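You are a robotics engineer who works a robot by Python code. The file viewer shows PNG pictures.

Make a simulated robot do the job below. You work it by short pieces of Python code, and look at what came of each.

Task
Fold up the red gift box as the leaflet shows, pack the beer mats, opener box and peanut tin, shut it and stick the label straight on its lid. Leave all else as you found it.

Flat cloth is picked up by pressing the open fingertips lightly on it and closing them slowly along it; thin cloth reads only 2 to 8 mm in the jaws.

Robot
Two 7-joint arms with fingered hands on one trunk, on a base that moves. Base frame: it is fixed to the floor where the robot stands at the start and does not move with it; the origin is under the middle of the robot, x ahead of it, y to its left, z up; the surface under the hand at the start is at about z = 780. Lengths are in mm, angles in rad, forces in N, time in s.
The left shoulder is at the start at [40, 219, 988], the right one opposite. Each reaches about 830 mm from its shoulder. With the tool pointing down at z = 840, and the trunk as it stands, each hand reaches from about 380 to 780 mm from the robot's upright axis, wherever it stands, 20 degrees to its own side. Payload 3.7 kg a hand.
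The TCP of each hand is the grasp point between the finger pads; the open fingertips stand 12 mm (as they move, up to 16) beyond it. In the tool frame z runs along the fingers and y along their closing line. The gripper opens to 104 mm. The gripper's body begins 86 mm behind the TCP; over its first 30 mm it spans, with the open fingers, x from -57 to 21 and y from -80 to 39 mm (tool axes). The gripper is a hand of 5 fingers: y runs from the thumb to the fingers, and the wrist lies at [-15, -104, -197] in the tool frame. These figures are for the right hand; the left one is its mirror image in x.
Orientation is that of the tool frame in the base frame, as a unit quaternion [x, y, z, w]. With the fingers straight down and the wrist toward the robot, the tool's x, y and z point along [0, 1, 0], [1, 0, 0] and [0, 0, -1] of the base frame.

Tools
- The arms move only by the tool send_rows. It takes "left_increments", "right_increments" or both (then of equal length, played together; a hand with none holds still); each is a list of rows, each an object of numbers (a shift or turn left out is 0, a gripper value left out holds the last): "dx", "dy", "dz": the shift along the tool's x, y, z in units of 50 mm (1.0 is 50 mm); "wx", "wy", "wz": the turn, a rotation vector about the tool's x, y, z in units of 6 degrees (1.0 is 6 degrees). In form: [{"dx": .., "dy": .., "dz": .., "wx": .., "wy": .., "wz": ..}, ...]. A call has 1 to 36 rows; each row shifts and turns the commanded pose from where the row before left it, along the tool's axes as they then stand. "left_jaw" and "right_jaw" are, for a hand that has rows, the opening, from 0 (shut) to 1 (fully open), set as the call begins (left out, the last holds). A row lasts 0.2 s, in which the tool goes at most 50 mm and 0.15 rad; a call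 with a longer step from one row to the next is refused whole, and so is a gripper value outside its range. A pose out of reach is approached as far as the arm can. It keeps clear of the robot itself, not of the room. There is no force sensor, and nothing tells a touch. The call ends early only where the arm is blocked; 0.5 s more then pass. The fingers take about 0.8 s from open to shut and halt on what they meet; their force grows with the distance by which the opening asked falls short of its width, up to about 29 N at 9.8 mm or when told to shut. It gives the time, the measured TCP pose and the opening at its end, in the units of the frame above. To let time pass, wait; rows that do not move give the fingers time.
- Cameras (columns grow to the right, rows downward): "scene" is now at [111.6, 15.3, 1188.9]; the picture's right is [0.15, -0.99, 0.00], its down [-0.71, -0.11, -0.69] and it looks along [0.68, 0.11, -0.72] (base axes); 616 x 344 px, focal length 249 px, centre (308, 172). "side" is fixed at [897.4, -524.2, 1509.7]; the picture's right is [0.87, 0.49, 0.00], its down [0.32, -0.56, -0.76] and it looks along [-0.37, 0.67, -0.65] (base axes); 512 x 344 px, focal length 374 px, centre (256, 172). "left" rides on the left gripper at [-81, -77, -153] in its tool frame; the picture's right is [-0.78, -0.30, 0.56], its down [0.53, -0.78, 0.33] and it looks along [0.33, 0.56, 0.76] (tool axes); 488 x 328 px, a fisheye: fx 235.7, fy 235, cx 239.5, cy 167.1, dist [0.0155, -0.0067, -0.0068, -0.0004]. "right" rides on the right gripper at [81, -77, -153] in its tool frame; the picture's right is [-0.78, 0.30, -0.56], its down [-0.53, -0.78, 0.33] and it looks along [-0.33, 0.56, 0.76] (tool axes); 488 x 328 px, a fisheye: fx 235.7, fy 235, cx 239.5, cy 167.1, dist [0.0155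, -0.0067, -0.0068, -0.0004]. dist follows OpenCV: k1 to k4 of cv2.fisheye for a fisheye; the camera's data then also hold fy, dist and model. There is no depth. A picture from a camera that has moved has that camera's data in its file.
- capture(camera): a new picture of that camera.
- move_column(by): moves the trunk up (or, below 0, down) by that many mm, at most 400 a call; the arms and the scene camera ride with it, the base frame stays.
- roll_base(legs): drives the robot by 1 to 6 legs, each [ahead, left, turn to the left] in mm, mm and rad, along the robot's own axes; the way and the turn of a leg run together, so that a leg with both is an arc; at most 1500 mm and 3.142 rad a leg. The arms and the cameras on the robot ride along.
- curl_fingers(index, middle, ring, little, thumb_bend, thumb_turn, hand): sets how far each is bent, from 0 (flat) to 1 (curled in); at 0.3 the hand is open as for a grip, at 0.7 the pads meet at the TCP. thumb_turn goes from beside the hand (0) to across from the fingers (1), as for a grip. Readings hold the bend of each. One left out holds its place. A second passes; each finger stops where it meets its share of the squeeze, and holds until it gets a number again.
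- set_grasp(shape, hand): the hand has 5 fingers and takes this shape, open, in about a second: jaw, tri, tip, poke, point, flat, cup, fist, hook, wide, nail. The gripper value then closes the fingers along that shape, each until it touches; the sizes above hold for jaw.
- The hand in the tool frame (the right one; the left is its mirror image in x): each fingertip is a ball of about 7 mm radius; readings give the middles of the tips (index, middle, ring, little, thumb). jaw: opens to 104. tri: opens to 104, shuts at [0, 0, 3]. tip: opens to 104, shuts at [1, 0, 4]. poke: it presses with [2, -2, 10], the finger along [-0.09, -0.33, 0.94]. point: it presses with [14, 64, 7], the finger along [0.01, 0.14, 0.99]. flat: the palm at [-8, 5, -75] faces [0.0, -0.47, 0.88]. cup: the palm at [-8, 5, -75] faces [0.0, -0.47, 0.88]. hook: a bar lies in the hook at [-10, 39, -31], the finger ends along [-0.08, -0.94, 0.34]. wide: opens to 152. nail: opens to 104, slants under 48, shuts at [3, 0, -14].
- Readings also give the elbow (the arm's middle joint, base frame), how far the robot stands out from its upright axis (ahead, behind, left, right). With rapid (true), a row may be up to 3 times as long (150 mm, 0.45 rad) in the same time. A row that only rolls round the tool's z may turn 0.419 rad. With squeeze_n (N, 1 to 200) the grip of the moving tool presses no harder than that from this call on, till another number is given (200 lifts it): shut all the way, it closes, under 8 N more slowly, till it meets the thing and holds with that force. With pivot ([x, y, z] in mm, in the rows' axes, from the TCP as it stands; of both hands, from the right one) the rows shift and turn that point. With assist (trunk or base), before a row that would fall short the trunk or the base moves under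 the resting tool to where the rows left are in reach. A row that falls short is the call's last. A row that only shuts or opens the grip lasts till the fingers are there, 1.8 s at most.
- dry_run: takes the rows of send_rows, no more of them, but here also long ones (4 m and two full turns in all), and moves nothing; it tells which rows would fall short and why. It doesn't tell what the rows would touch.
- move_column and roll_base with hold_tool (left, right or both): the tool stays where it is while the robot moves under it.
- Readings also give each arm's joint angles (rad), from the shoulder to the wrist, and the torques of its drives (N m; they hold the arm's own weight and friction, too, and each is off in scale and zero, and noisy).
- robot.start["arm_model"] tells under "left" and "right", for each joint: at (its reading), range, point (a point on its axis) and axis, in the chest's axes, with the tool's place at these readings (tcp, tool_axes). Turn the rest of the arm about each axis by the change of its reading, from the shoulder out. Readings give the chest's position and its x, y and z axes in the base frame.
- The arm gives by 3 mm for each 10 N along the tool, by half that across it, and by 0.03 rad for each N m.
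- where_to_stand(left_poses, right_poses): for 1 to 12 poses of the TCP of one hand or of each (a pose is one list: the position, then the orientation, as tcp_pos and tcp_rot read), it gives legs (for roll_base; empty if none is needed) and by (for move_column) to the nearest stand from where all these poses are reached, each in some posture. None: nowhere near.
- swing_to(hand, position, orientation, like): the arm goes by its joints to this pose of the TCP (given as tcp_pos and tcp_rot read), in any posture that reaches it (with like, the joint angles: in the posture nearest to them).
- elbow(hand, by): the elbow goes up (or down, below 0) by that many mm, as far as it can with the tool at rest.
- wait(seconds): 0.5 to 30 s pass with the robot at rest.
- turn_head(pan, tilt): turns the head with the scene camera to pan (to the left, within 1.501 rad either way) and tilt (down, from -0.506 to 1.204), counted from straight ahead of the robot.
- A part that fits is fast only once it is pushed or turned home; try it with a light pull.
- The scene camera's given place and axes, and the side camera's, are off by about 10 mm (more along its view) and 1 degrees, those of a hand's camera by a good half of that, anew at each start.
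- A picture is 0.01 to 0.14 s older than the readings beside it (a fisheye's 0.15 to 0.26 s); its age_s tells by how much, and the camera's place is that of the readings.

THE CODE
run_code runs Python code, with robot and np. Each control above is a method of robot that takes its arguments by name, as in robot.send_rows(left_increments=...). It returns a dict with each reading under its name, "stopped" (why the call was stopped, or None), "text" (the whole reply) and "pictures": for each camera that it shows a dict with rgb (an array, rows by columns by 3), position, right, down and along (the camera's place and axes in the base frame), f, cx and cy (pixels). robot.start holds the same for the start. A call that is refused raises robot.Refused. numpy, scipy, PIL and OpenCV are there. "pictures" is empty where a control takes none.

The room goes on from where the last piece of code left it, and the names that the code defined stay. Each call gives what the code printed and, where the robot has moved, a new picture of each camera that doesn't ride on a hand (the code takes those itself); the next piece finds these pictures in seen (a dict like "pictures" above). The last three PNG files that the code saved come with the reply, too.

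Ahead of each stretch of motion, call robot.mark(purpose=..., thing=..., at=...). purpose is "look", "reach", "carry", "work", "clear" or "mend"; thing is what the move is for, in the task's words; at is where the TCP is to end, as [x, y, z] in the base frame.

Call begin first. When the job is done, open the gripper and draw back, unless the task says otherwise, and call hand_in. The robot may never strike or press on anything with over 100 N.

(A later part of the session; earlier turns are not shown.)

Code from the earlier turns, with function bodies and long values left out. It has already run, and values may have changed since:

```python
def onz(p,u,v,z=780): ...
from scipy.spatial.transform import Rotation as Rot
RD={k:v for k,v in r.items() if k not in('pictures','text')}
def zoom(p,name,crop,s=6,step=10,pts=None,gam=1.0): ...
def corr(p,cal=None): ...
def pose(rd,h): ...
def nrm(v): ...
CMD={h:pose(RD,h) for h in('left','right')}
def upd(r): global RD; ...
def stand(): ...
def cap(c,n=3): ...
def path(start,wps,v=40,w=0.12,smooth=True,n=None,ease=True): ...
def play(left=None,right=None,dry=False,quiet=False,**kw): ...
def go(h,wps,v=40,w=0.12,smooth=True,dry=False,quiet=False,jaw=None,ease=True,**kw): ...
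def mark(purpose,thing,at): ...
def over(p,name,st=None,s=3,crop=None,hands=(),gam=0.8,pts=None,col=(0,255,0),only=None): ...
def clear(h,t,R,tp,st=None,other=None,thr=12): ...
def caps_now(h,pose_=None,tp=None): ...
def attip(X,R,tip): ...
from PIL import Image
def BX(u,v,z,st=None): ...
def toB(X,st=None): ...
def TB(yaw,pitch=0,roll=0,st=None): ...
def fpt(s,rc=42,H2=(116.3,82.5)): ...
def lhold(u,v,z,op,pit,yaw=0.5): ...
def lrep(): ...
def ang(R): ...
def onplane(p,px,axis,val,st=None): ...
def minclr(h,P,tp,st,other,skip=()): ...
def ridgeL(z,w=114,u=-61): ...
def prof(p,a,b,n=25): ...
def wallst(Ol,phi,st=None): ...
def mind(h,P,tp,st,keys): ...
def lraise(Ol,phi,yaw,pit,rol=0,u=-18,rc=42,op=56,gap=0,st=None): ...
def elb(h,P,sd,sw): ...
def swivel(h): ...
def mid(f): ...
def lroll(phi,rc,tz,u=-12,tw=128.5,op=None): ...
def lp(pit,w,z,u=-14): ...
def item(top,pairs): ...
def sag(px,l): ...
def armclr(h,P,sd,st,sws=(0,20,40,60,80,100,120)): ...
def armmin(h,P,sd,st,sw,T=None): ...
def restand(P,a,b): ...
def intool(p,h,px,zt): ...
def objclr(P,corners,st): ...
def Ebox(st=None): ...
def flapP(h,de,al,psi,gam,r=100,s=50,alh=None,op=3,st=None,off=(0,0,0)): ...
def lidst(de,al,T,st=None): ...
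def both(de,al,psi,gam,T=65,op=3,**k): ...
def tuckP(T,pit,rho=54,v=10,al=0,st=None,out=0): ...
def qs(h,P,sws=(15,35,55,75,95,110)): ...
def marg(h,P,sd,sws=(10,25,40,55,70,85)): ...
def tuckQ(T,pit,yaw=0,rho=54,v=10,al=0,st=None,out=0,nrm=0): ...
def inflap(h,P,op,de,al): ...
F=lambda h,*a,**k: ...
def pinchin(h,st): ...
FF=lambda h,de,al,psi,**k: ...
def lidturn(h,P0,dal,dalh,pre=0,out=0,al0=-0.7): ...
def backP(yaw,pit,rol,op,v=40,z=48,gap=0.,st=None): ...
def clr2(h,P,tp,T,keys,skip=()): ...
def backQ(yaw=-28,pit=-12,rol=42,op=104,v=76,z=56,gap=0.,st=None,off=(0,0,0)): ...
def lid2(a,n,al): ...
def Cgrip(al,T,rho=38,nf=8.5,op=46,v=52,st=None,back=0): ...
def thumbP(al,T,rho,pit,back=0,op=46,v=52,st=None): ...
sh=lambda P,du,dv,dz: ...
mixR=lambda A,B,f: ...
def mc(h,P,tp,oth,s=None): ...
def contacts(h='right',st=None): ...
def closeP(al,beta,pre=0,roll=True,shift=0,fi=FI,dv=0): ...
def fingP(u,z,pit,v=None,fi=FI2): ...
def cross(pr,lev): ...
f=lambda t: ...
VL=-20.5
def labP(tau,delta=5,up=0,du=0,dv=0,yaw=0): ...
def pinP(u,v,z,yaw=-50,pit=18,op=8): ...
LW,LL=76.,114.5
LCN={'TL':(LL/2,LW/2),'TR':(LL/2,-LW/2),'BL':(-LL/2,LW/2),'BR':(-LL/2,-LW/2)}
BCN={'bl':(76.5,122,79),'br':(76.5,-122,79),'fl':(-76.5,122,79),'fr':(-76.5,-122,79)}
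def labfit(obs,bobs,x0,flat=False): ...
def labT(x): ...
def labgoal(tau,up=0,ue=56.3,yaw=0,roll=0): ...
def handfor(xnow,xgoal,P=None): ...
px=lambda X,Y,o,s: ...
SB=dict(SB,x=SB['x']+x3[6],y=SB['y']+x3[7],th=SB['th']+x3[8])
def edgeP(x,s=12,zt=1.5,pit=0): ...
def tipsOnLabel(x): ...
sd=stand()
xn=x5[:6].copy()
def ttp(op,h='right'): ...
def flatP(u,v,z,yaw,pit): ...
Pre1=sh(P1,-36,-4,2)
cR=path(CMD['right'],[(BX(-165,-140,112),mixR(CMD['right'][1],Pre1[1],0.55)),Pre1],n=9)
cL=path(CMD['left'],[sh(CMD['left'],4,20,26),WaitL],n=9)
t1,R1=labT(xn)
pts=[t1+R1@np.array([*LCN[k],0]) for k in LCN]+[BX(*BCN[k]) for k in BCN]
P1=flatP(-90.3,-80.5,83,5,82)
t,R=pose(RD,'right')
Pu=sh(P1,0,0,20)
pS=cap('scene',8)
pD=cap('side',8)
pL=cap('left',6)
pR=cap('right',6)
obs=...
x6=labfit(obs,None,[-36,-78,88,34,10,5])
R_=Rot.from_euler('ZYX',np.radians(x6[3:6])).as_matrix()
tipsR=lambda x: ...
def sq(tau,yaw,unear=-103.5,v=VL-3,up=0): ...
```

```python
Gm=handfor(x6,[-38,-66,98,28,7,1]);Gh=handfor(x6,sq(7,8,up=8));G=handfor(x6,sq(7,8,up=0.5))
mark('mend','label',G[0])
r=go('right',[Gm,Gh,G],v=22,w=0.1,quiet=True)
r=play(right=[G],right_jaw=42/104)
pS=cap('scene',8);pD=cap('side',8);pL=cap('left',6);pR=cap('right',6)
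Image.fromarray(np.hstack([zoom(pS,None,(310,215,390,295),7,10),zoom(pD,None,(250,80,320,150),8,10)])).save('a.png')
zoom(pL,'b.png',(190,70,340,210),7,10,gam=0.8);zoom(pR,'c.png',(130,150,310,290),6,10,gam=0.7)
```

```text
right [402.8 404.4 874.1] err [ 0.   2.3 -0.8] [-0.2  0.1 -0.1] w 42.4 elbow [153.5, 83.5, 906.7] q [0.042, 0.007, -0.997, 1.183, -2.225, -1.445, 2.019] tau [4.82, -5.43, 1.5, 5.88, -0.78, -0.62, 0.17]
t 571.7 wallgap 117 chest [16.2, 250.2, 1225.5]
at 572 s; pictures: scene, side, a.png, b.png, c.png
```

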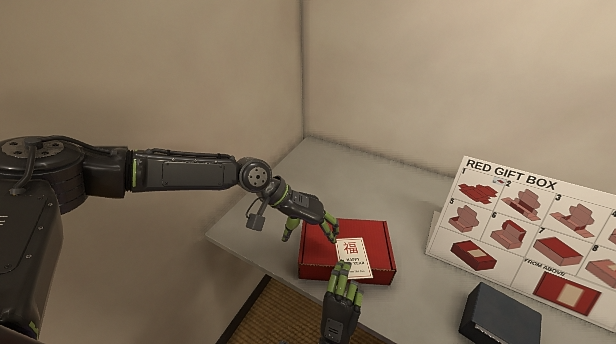

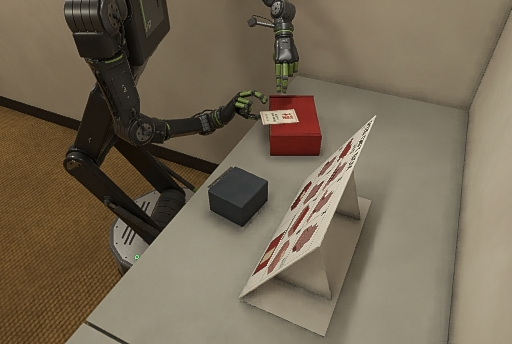

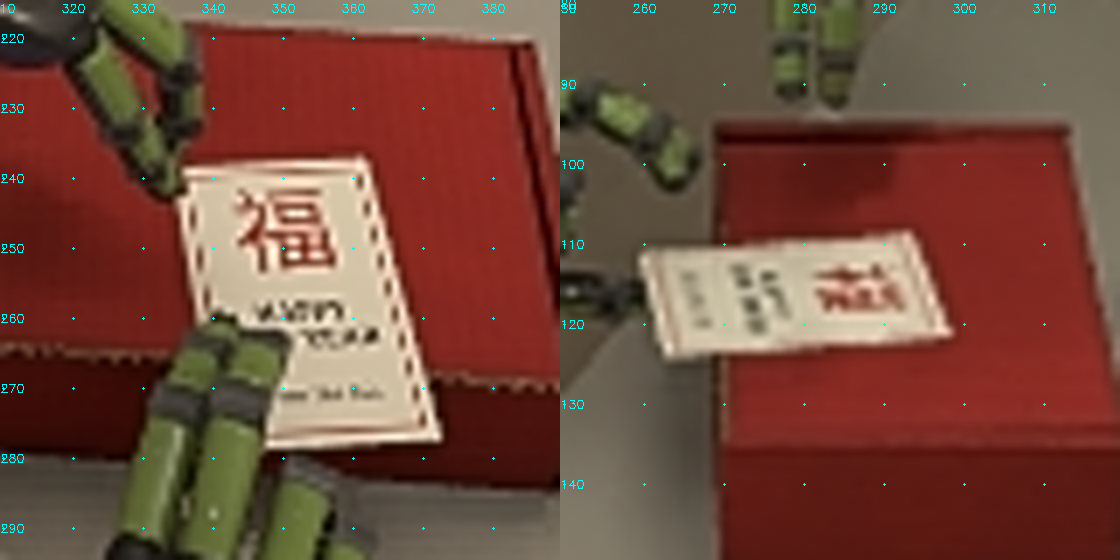

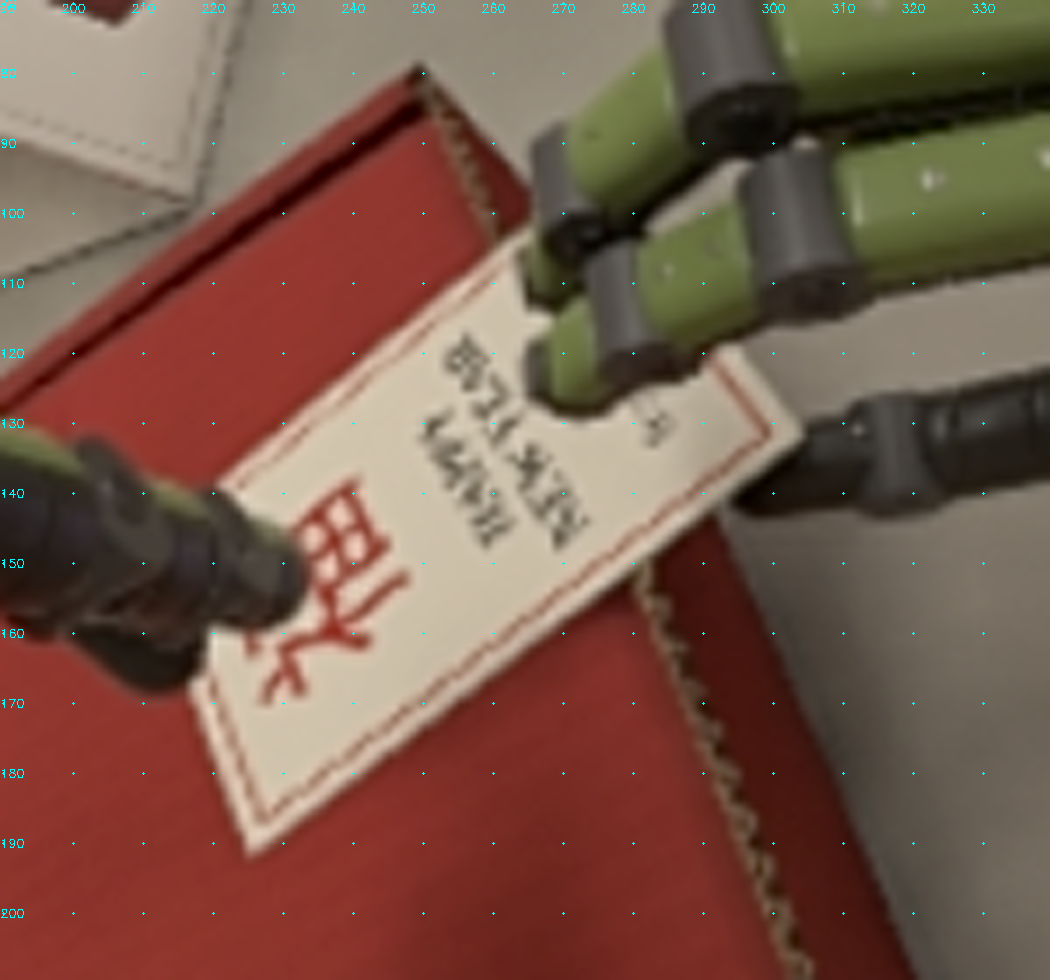

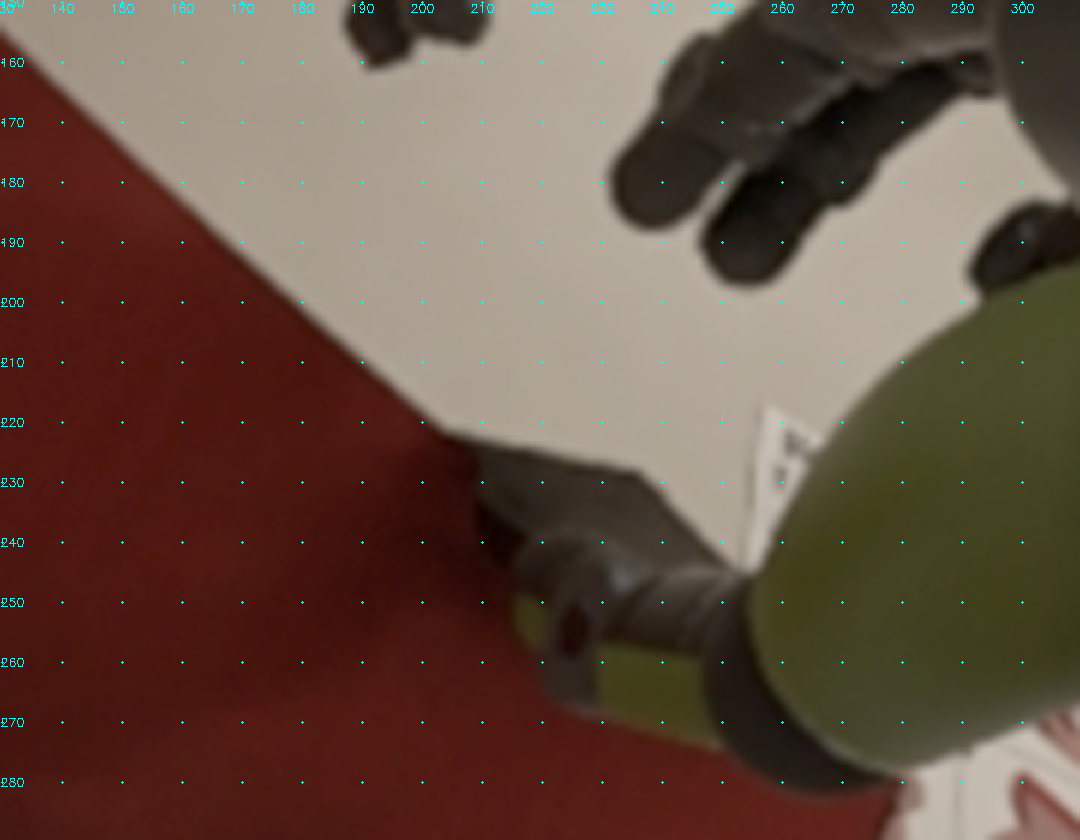

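```python
obs=[(pL,{'TL':(225.2,192.2),'BL':(305.3,131.0),'fr':(249.4,78.3),'fl':px(616,628,(110,30),3)}),(pR,{'BL':(236.0,228.2)}),
     (pS,{'TL':(334.3,238.4),'TR':(361.8,236.6),'BR':(372.8,277.6),'br':(386.0,220.6)}),
     (pD,{'TL':(293.5,108.3),'TR':(298.6,121.3),'BR':(262.8,124.6),'BL':(259.0,111.2),'br':(320.9,135.1),'bl':(313.2,95.2),'fl':(268.8,94.8),'fr':(268.9,135.1)})]
x7=labfit(obs,None,[-46,-16,78,8,1,0]);R_=Rot.from_euler('ZYX',np.radians(x7[3:6])).as_matrix();print({k:(x7[:3]+R_@np.array([*LCN[k],0])).round(1).tolist() for k in LCN})
print(x7[9:].reshape(-1,6).round(1));print(tipsR(x7))
pm=x7[:3]+R_@np.array([-LL/2+12,-2.5,0]);print(pm)
P3=flatP(pm[0],pm[1],84.5,x7[3],84)
for P in path(CMD['right'],[P3],n=6): print(toB(P[0]).round(),'thumb',toB(P[0]+P[1]@ttp(42)[4]).round(),clear('right',*P,ttp(42),SB,caps_now('left'),thr=20),marg('right',P,sd)[:25])
```

```text
centre [-47.  -15.   77.8] yaw,tilt,roll [ 8.7 -0.9  1.5] box d [ 0.7 -2.1 -0. ] rms 0.43
{'TL': [3.8, 31.2, 79.7], 'TR': [15.3, -43.9, 77.7], 'BL': [-109.4, 13.9, 78.0], 'BR': [-97.9, -61.2, 75.9]}
[[-0.  -0.2 -0.  -0.   1.4  1. ]
 [ 0.  -0.  -0.2 -0.4 -1.3  0.2]
 [ 0.1 -0.1 -0.   0.1  0.2  0.1]
 [ 0.1 -0.1  0.   0.1  0.3 -0. ]]
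[[18.1, 36.5, 42.0], [11.8, 23.1, 44.4], [8.0, 27.1, -14.2]]
[-91.39630516 -24.27633713  77.08665865]
[-101.    2.   93.] thumb [-101.   -0.   64.] ft/F:16 ft/T:18 ft/L:19 0.44 0.46 0.32 0.17 0.01 
[-99.  -4.  91.] thumb [-99.  -6.  62.] ft/F:15 ft/T:17 ft/L:19 0.49 0.56 0.42 0.26 0.10 
[-98. -10.  90.] thumb [-98. -11.  60.] ft/F:13 ft/T:15 ft/L:18 0.50 0.61 0.52 0.36 0.19 
[-97. -16.  88.] thumb [-97. -17.  59.] ft/F:12 ft/T:14 ft/L:18 0.39 0.64 0.63 0.46 0.30 
[-95. -22.  87.] thumb [-95. -22.  58.] ft/F:10 ft/T:13 ft/L:17 0.26 0.53 0.66 0.57 0.41 
[-94. -25.  86.] thumb [-95. -25.  57.] ft/F:10 ft/T:12 ft/L:17 0.18 0.46 0.59 0.63 0.46
at 572 s; pictures: none, as the robot has not moved
```

```python
cs={'L':corr(pL),'S':corr(pS),'D':corr(pD)};zz={'TL':76.3,'TR':76.3,'BL':77.8,'BR':77.8};E_={}
for p,pk in obs:
    if p is pR: continue
    for k,v_ in pk.items():
        if k in zz: E_.setdefault(k,[]).append(toB(onz(corr(p),*v_,781.5+zz[k]))[:2])
print({k:np.round(v_,1).tolist() for k,v_ in E_.items()})
M={k:np.mean(v_,0) for k,v_ in E_.items()};nm_=(M['BL']+M['BR'])/2;ax=nrm(np.r_[(M['TL']+M['TR'])/2-nm_,0])[:2];yw=np.degrees(np.arctan2(ax[1],ax[0]));print(nm_,yw)
pm=nm_+12.3*ax-1.5*np.array([-ax[1],ax[0]]);print(pm)
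P3=flatP(pm[0],pm[1]-1.0,84.5,yw,84);mark('mend','label',P3[0])
r=go('right',[P3],v=14,w=0.12)
t,R=pose(RD,'right');print([toB(t+R@np.array(q)).round(1).tolist() for q in np.array(RD['right_fingertips'])[[0,1,4]]])
pL=cap('left',4);zoom(pL,'b.png',(190,70,340,210),7,10,gam=0.8)
```

```text
{'TL': [[3.2, 27.5], [4.0, 28.6], [3.5, 32.4]], 'BL': [[-111.3, 11.8], [-111.1, 10.8]], 'TR': [[15.6, -47.2], [14.6, -45.9]], 'BR': [[-101.1, -62.8], [-98.9, -67.8]]}
[-105.6  -27. ] 9.131912049652236
[-93.21783356 -26.52887991]
right [424.6 377.5 866.2] err [ 1.6  1.5 -1.3] [-0.1 -0.2 -0.1] w 42.4 elbow [215.3, -15.4, 927.9] q [0.122, 0.375, -1.114, 1.4, -2.176, -1.211, 2.429] tau [5.23, -0.17, 3.13, 6.0, -0.52, -0.81, 0.17]
t 573.4 wallgap 117 chest [16.7, 249.6, 1225.5]
[[-88.4, -18.8, 112.6], [-85.7, -33.6, 113.4], [-94.0, -26.7, 55.5]]
at 573 s; pictures: scene, side, b.png
```

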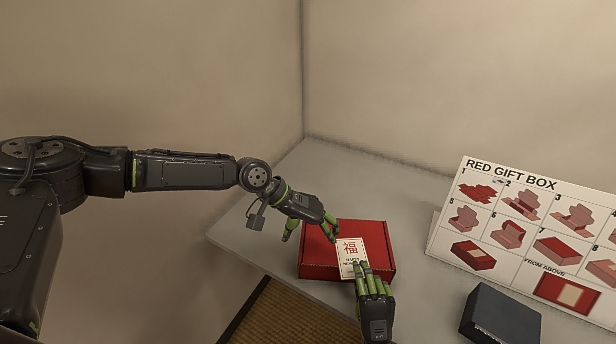

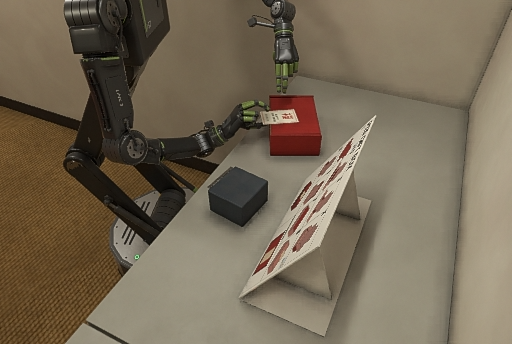

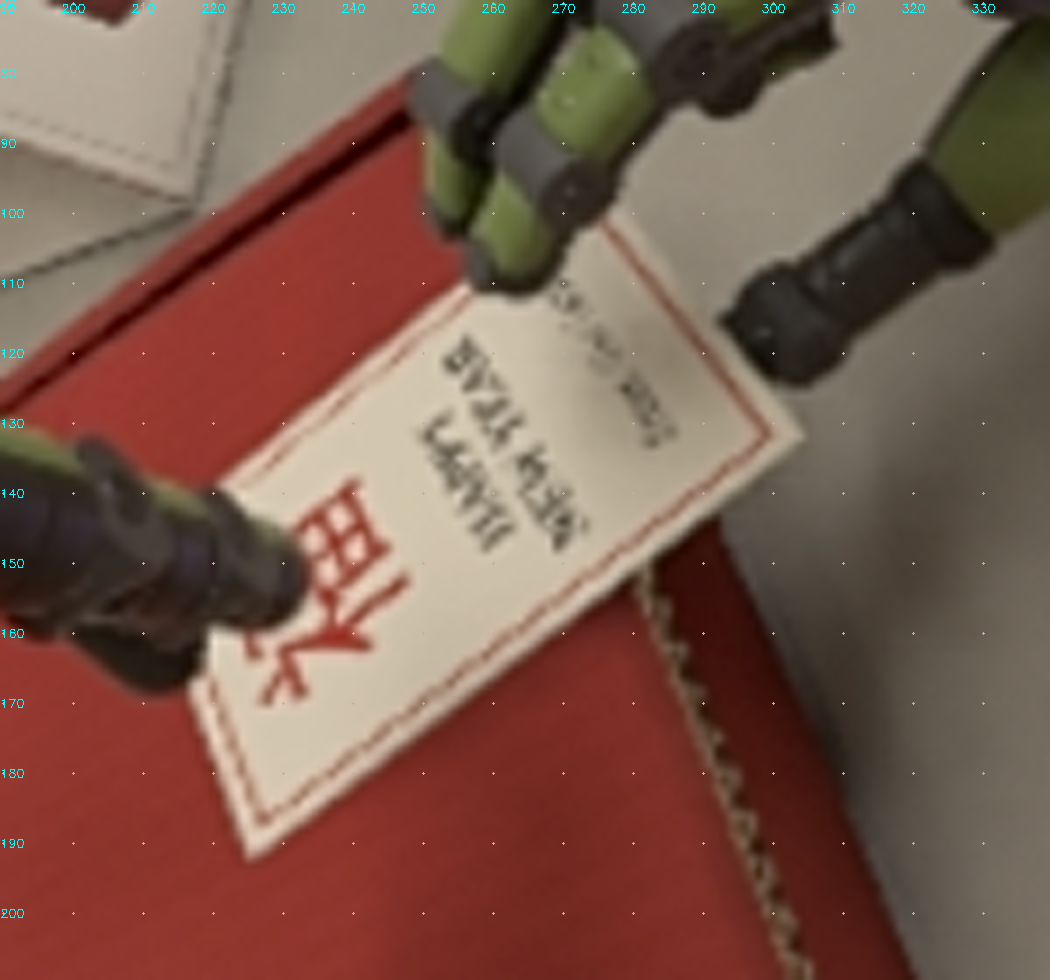

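```python
def labP2(tau,delta=4,up=0,du=0,dv=0):
    t=np.radians(tau);return attip(BX(57.2-101.3*np.cos(t)+du,VL-2.5+dv,77.7+101.3*np.sin(t)+up),TB(0,90-tau+delta,0),[0,-3,3.0])
Hv=labP2(20.5,up=7);Md=attip(BX(-86,-26,112),TB(6,80,0),[0,-3,3.0])
ps=path(CMD['right'],[sh(CMD['right'],0,0,14),Md,Hv],v=16,w=0.1)
print([clear('right',*P,ttp(0),SB,caps_now('left'),thr=16) for P in ps])
mark('carry','label',labP2(20.5)[0])
r=play(right=[CMD['right']],right_jaw=0.0,squeeze_n=10,quiet=True)
r=play(right=ps);print(RD['right_fingertips'])
pS=cap('scene',8);pD=cap('side',8);pL=cap('left',6);pR=cap('right',6)
Image.fromarray(np.hstack([zoom(pS,None,(320,205,400,285),7,10),zoom(pD,None,(260,80,330,150),8,10)])).save('a.png')
zoom(pL,'b.png',(130,70,290,230),6,10,gam=0.8);zoom(pR,'c.png',(130,150,290,290),7,10,gam=0.7)
```

```text
['ft/F:11 ft/T:15 ft/L:15', '', '', '', '', '', 'pt/F:16']
right [471.1 408.6 904. ] err [ 0.9  1.1 -1.5] [-0.1  0.1 -0.4] w 0.1 elbow [201.4, 18.5, 920.6] q [0.094, 0.264, -0.922, 1.595, -1.904, -0.925, 2.039] tau [6.65, -1.63, 2.92, 6.79, -0.78, -0.62, 0.11]
t 577.3 wallgap 117 chest [16.6, 250.0, 1225.7]
[[9.6, 4.7, 4.5], [-8.0, 3.6, 3.9], [-25.3, -5.2, -65.7], [-36.9, -6.6, -70.8], [0.8, -6.5, 3.4]]
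at 577 s; pictures: scene, side, a.png, b.png, c.png
```

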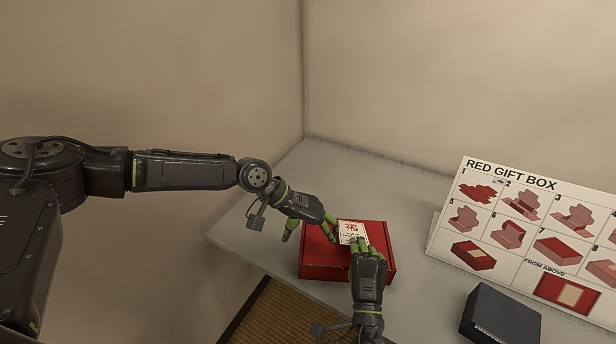

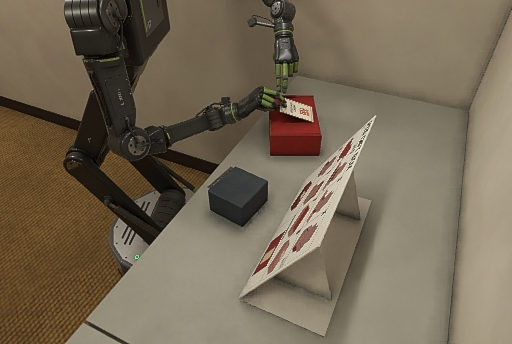

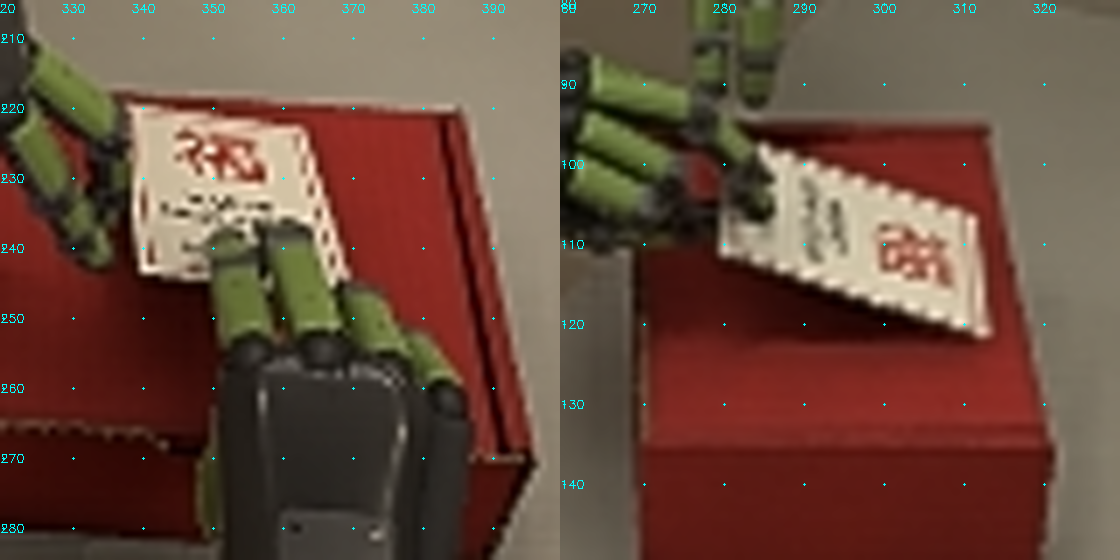

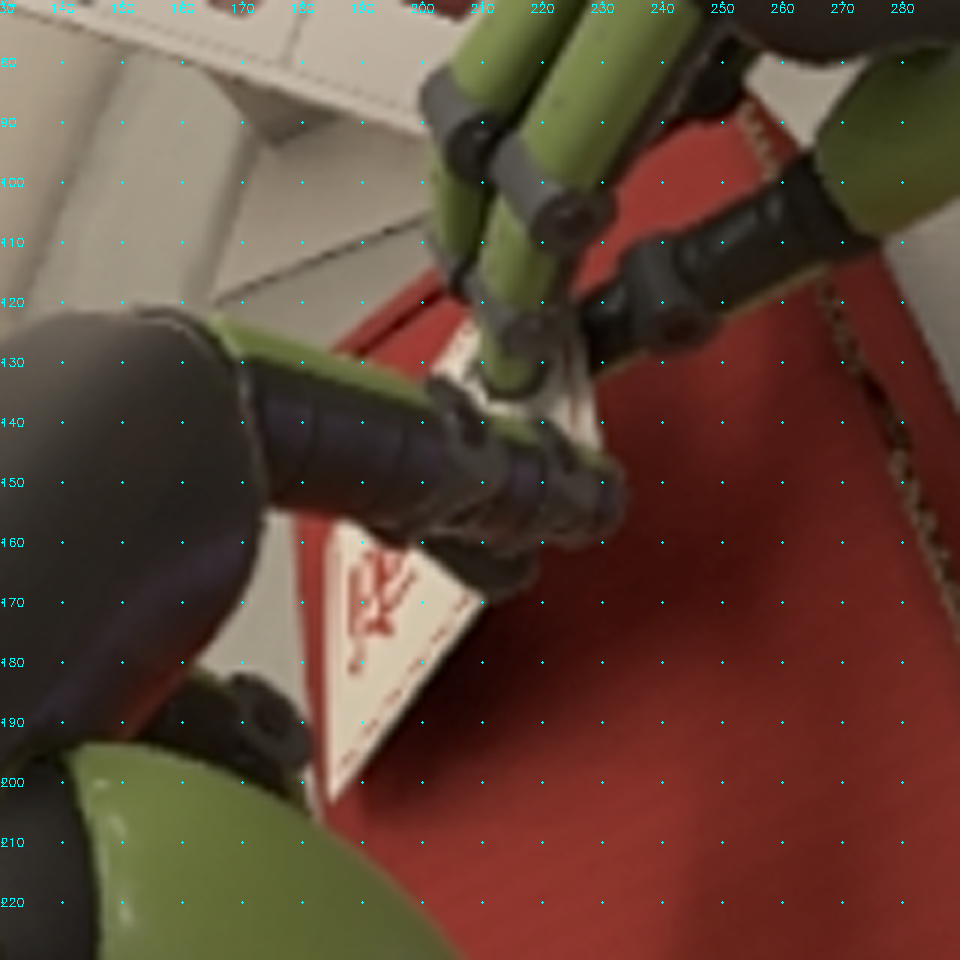

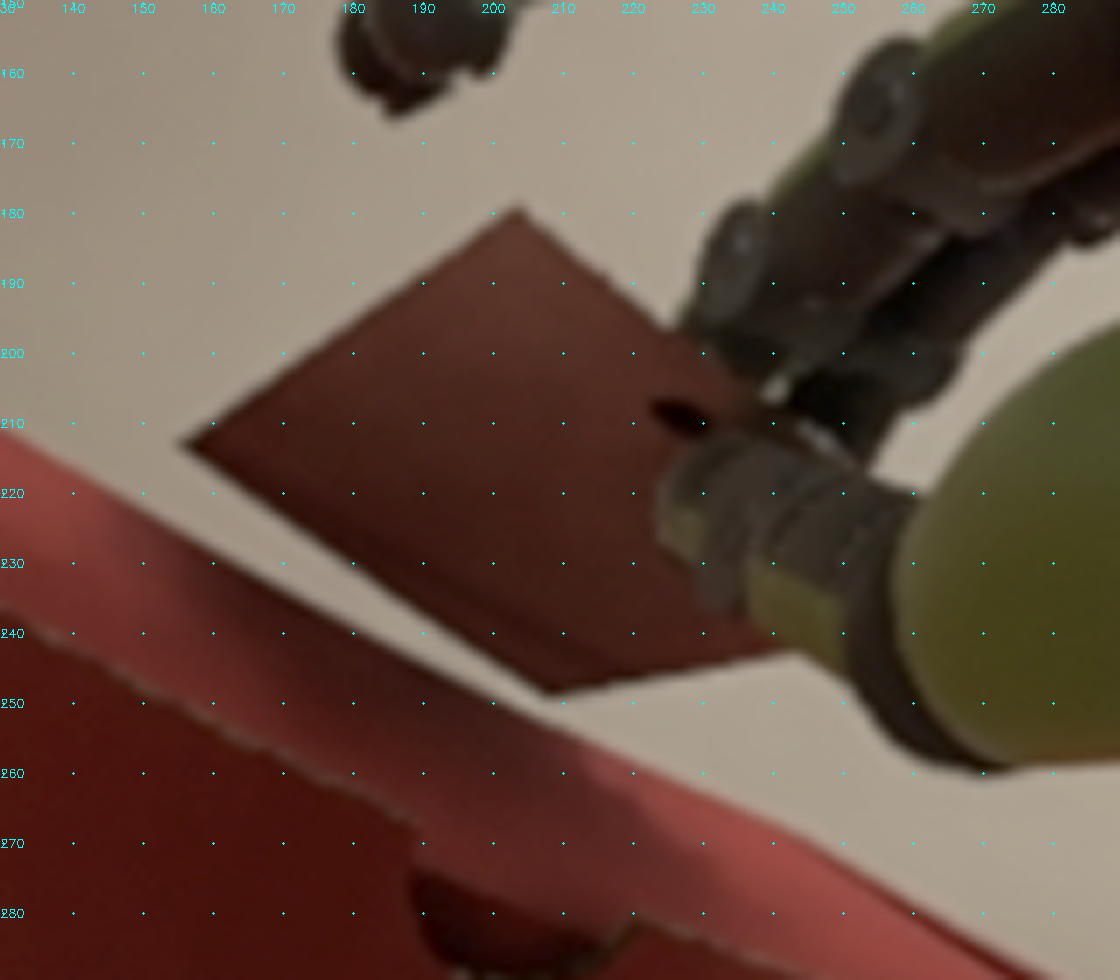

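```python
obs=[(pL,{'TL':(184.4,204.5),'fl':px(616,628,(110,30),3)}),(pR,{'BL':(203.4,178.8),'TL':(154.8,212.9),'TR':(208.2,249.3)}),
     (pS,{'TL':(337.4,219.3),'TR':(363.2,222.6),'BL':(339.4,243.6),'br':(385.6,220.2),'fr':(395.6,269.8)}),
     (pD,{'TL':(311.2,106.2),'TR':(313.4,121.5),'BR':(279.3,111.2),'br':(321.0,135.1),'bl':(313.2,95.2),'fr':(268.9,135.1)})]
im=over(pR,'a.png',None,s=3,crop=(0,100,300,328),pts=[BX(*BCN[k]) for k in BCN],gam=0.7)
x8=labfit(obs,None,[4,-20,104,0,20,2]);R_=Rot.from_euler('ZYX',np.radians(x8[3:6])).as_matrix();print({k:(x8[:3]+R_@np.array([*LCN[k],0])).round(1).tolist() for k in LCN})
print(x8[9:].reshape(-1,6).round(1));print(tipsR(x8))
zoom(pL,'b.png',(100,30,400,328),3,20,gam=0.8)
t,R=pose(RD,'left');print([toB(t+R@np.array(q)).round(1).tolist() for q in RD['left_fingertips']])
```

```text
centre [  6.8 -15.5 106.1] yaw,tilt,roll [ 1.4 20.5  6.8] box d [-0.2 -2.2  0. ] rms 0.54
{'TL': [61.1, 23.5, 90.3], 'TR': [59.7, -52.0, 81.9], 'BL': [-46.1, 21.0, 130.4], 'BR': [-47.5, -54.5, 121.9]}
[[ 0.1 -0.1 -0.2 -0.5  1.   0.8]
 [ 0.   0.  -0.   0.7 -0.6 -1. ]
 [-0.1  0.   0.1 -0.2 -0.1  0.5]
 [ 0.   0.   0.   0.1  0.3  0. ]]
[[13.5, 4.0, 4.0], [12.5, -13.6, 4.7], [12.9, -5.9, -6.2]]
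[[-50.8, 36.7, 141.9], [-33.4, 36.0, 141.2], [-21.4, 105.3, 198.5], [-8.9, 108.4, 203.9], [-49.5, 154.3, 137.6]]
at 577 s; pictures: a.png, b.png
```

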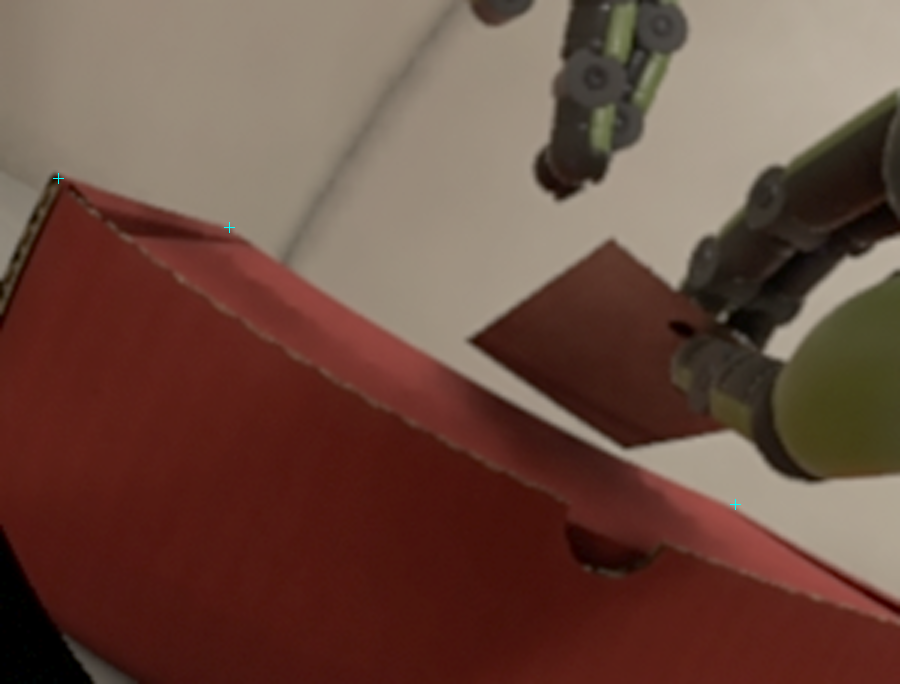

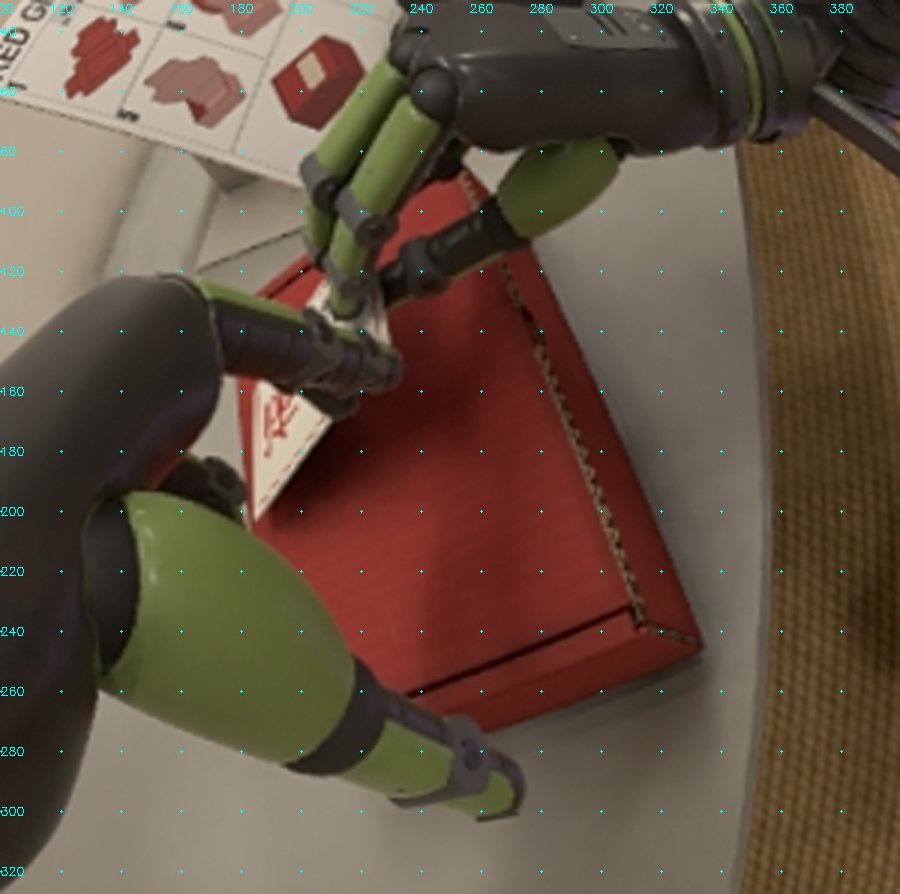

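```python
obs[1][1].update({'fl':px(55,172,(0,100),3),'bl':px(229,229,(0,100),3)})
x8=labfit(obs,None,x8[:6]);
SB=dict(SB,x=SB['x']+x8[6],y=SB['y']+x8[7],th=SB['th']+x8[8]);ST=dict(SB);ub=Ebox(ST)[:,0];vb=Ebox(ST)[:,1]
xg=labgoal(20.3,0.2,ue=57.6);G0=handfor(x8,xg);xg2=list(xg);xg2[2]+=4;G1=handfor(x8,xg2)
MID=np.array(RD['left_fingertips'][1])
eL=pose(RD,'left')[0]-CMD['left'][0]
stopP=lambda u,v,z:attip(BX(u,v,z)-0.6*eL,TB(-86,3,0),MID)
S1=stopP(-62,38,122);S2=stopP(-63,20,106);S3=stopP(-62,12,104)
tpL=np.array(RD['left_fingertips']);tpR=np.array(RD['right_fingertips'])
print(clear('right',*G0,ttp(14),SB,thr=14),'|',clear('left',*S3,tpL,SB,caps_now('right',G0,ttp(14)),thr=12),'|',clear('left',*S3,tpL,None,caps_now('right',sh(G0,-25,0,0),ttp(14)),thr=5),marg('left',S3,stand(),sws=(80,100,120))[:15])
```

```text
centre [  6.9 -15.7 106.3] yaw,tilt,roll [ 1.6 20.2  6.8] box d [-0.9 -2.1 -0.1] rms 0.57
pt/F:7 ft/F:11 pt/T:11 pt/L:11 | p1/o.p0:10 p0/o.p0:12 p1/o.f0:12 f1/o.p0:12 f0/o.p0:14 f1/o.f0:15 p0/o.palm:18 | p0/o.p0:12 p0/o.f0:13 f0/o.p0:14 f1/o.f0:15 p1/o.f0:15 0.76 0.72 0.31
at 577 s; pictures: none, as the robot has not moved
```

```python
mark('carry','label',G0[0])
cR=[path(CMD['right'],[G1],n=2)[0],G1,G0,G0,G0,G0];cL=path(CMD['left'],[S1,S2,S3],n=6)
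r=play(left=cL,right=cR)
t,R=pose(RD,'left');print([toB(t+R@np.array(q)).round(1).tolist() for q in np.array(RD['left_fingertips'])[[0,1,4]]])
t,R=pose(RD,'right');print([toB(t+R@np.array(q)).round(1).tolist() for q in np.array(RD['right_fingertips'])[[0,1,4]]])
pS=cap('scene',8);pD=cap('side',8);pL=cap('left',6);pR=cap('right',6)
t1,R1=labT(xg);pts=[t1+R1@np.array([*LCN[k],0]) for k in LCN]+[BX(*BCN[k]) for k in BCN]
Image.fromarray(np.hstack([over(pS,None,None,s=6,crop=(295,200,405,290),pts=pts,gam=1),over(pD,None,None,s=8,crop=(260,80,330,148),pts=pts,gam=1)[:540]])).save('a.png')
over(pL,'b.png',None,s=4,crop=(110,60,390,310),pts=pts);over(pR,'c.png',None,s=4,crop=(0,110,300,328),pts=pts,gam=0.6)
```

```text
left [395.2 470.6 885.1] err [ 0.5 -1.3 -1.7] [0.  0.  0.2] w 103.0 elbow [139.0, 729.6, 1215.4] q [1.569, 0.658, -2.061, 1.761, 1.881, -0.442, -0.59] tau [13.44, 0.3, 5.93, 0.34, 0.03, 0.63, 0.03]
right [470.4 404.7 895.6] err [ 1.1  1.6 -1.9] [-0.3 -0.  -0.2] w 0.1 elbow [204.4, 8.1, 920.2] q [0.094, 0.293, -0.927, 1.59, -1.937, -0.892, 1.988] tau [6.05, -1.31, 3.0, 6.7, -0.7, -0.71, 0.17]
t 578.9 wallgap 130 chest [17.3, 248.2, 1225.8]
[[-79.2, 11.6, 103.1], [-61.8, 11.0, 102.4], [-78.2, 129.3, 98.9]]
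[[-33.5, -14.3, 116.1], [-34.2, -31.9, 117.2], [-37.7, -24.2, 106.7]]
at 579 s; pictures: scene, side, a.png, b.png, c.png
```

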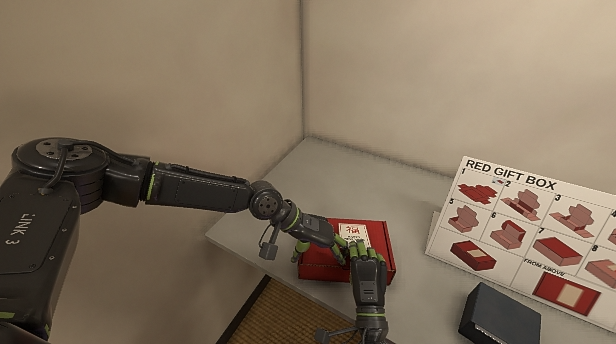

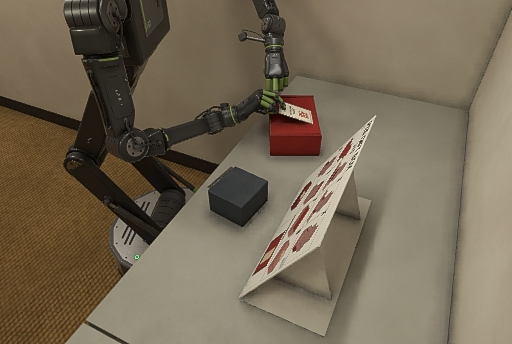

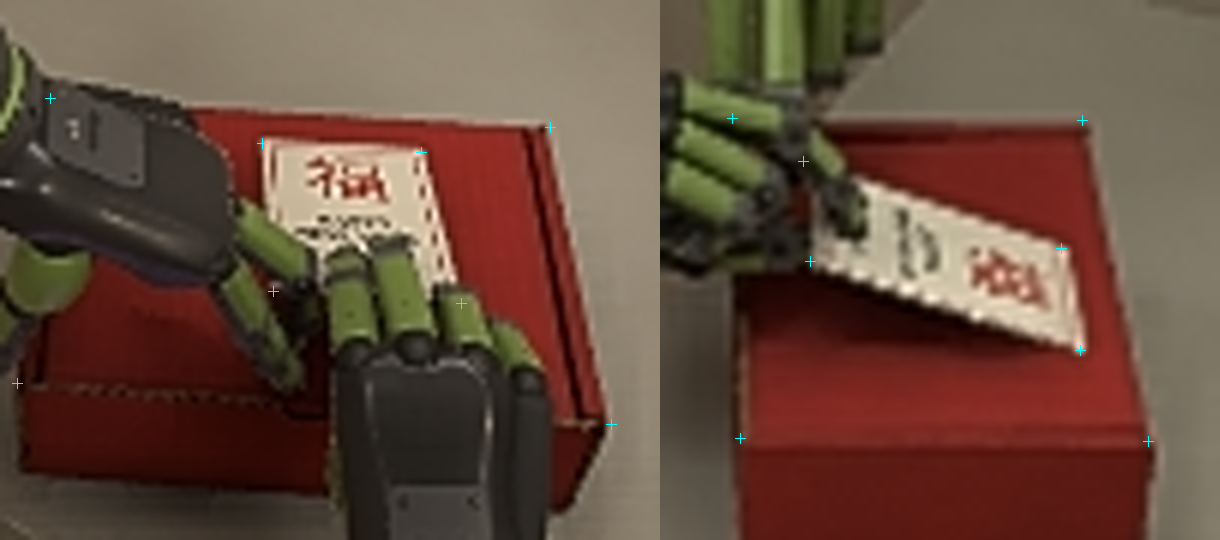

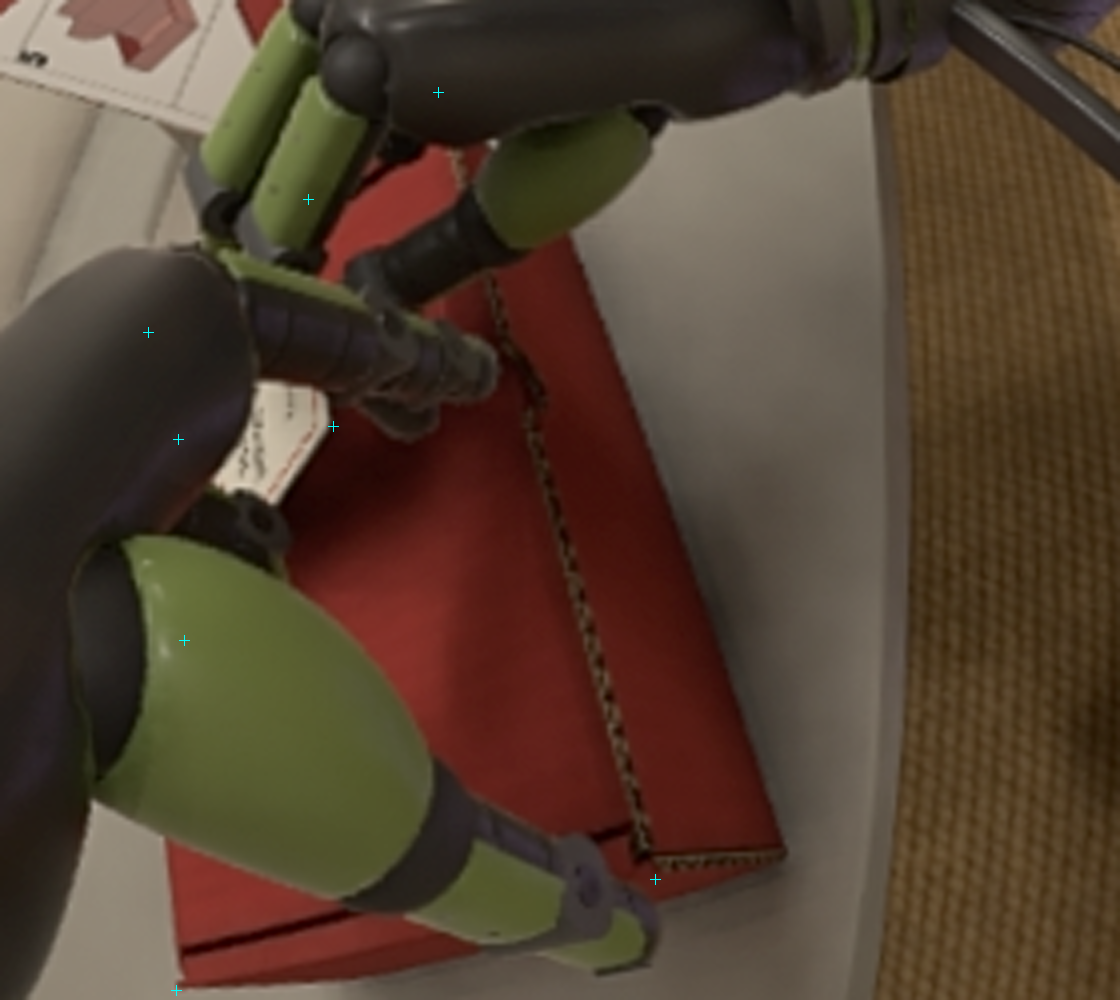

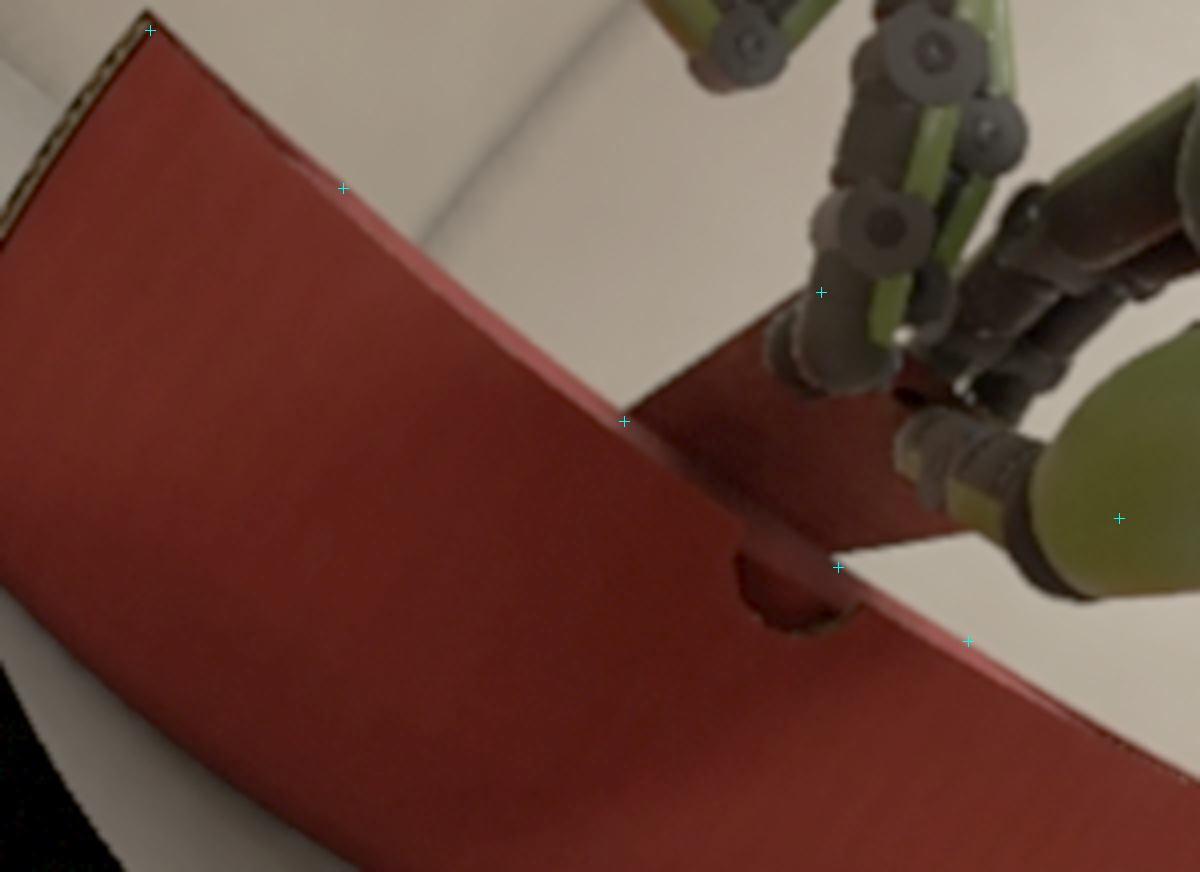

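```python
a1,a2,a3,a4=(295,200),(260,80),(110,60),(0,110)
obs=[(pL,{'BL':px(330,422,a3,4),'fl':px(650,864,a3,4),'bl':px(182,988,a3,4)}),(pR,{'TL':px(619,414,a4,4),'TR':px(829,553,a4,4),'fl':px(147,8,a4,4)}),
     (pS,{'TL':px(261,138,a1,6),'TR':px(426,149,a1,6),'br':px(549,127,a1,6),'fr':px(607,424,a1,6)}),
     (pD,{'TL':px(404,243,a2,8),'TR':px(424,351,a2,8),'BR':px(153,266,a2,8),'br':px(493,447,a2,8),'bl':px(427,124,a2,8),'fr':px(73,445,a2,8)})]
x9=labfit(obs,None,xg);R_=Rot.from_euler('ZYX',np.radians(x9[3:6])).as_matrix();print({k:(x9[:3]+R_@np.array([*LCN[k],0])).round(1).tolist() for k in LCN})
```

```text
centre [  5.8 -21.8  97.6] yaw,tilt,roll [ 0.1 19.5 -0.8] box d [0.6 0.3 0.3] rms 0.71
{'TL': [59.5, 16.3, 78.0], 'TR': [60.0, -59.7, 79.0], 'BL': [-48.4, 16.2, 116.2], 'BR': [-48.0, -59.8, 117.2]}
at 579 s; pictures: none, as the robot has not moved
```

```python
R0_=CMD['right'];mark('clear','label',sh(R0_,-48,0,0)[0])
r=play(right=[R0_,R0_,R0_,sh(R0_,-3,0,0),sh(R0_,-7,0,0)],right_jaw=14/104)
t,R=pose(RD,'right');print([toB(t+R@np.array(q)).round(1).tolist() for q in np.array(RD['right_fingertips'])[[0,1,4]]])
pS=cap('scene',8);pD=cap('side',8);pL=cap('left',6);pR=cap('right',6)
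xg=labgoal(16,0,ue=57.3);t1,R1=labT(xg);pts=[t1+R1@np.array([*LCN[k],0]) for k in LCN]+[BX(*BCN[k]) for k in BCN]
Image.fromarray(np.hstack([over(pS,None,None,s=6,crop=(295,200,405,290),pts=pts,gam=1),over(pD,None,None,s=8,crop=(260,80,330,148),pts=pts,gam=1)[:540]])).save('a.png')
over(pL,'b.png',None,s=8,crop=(150,110,270,220),pts=pts);over(pR,'c.png',None,s=7,crop=(130,150,290,280),pts=pts,gam=0.6)
```

```text
right [462.7 400.5 895.6] err [-0.4  0.7 -1.9] [-0.3 -0.2 -0.2] w 14.6 elbow [200.3, 2.4, 918.1] q [0.077, 0.305, -0.93, 1.609, -1.941, -0.899, 1.983] tau [6.3, -1.34, 3.12, 6.41, -0.67, -0.74, 0.21]
t 581.0 wallgap 130 chest [17.1, 248.3, 1225.8]
[[-40.2, -13.6, 125.2], [-39.5, -30.8, 126.3], [-48.1, -26.4, 99.1]]
at 581 s; pictures: scene, side, a.png, b.png, c.png
```

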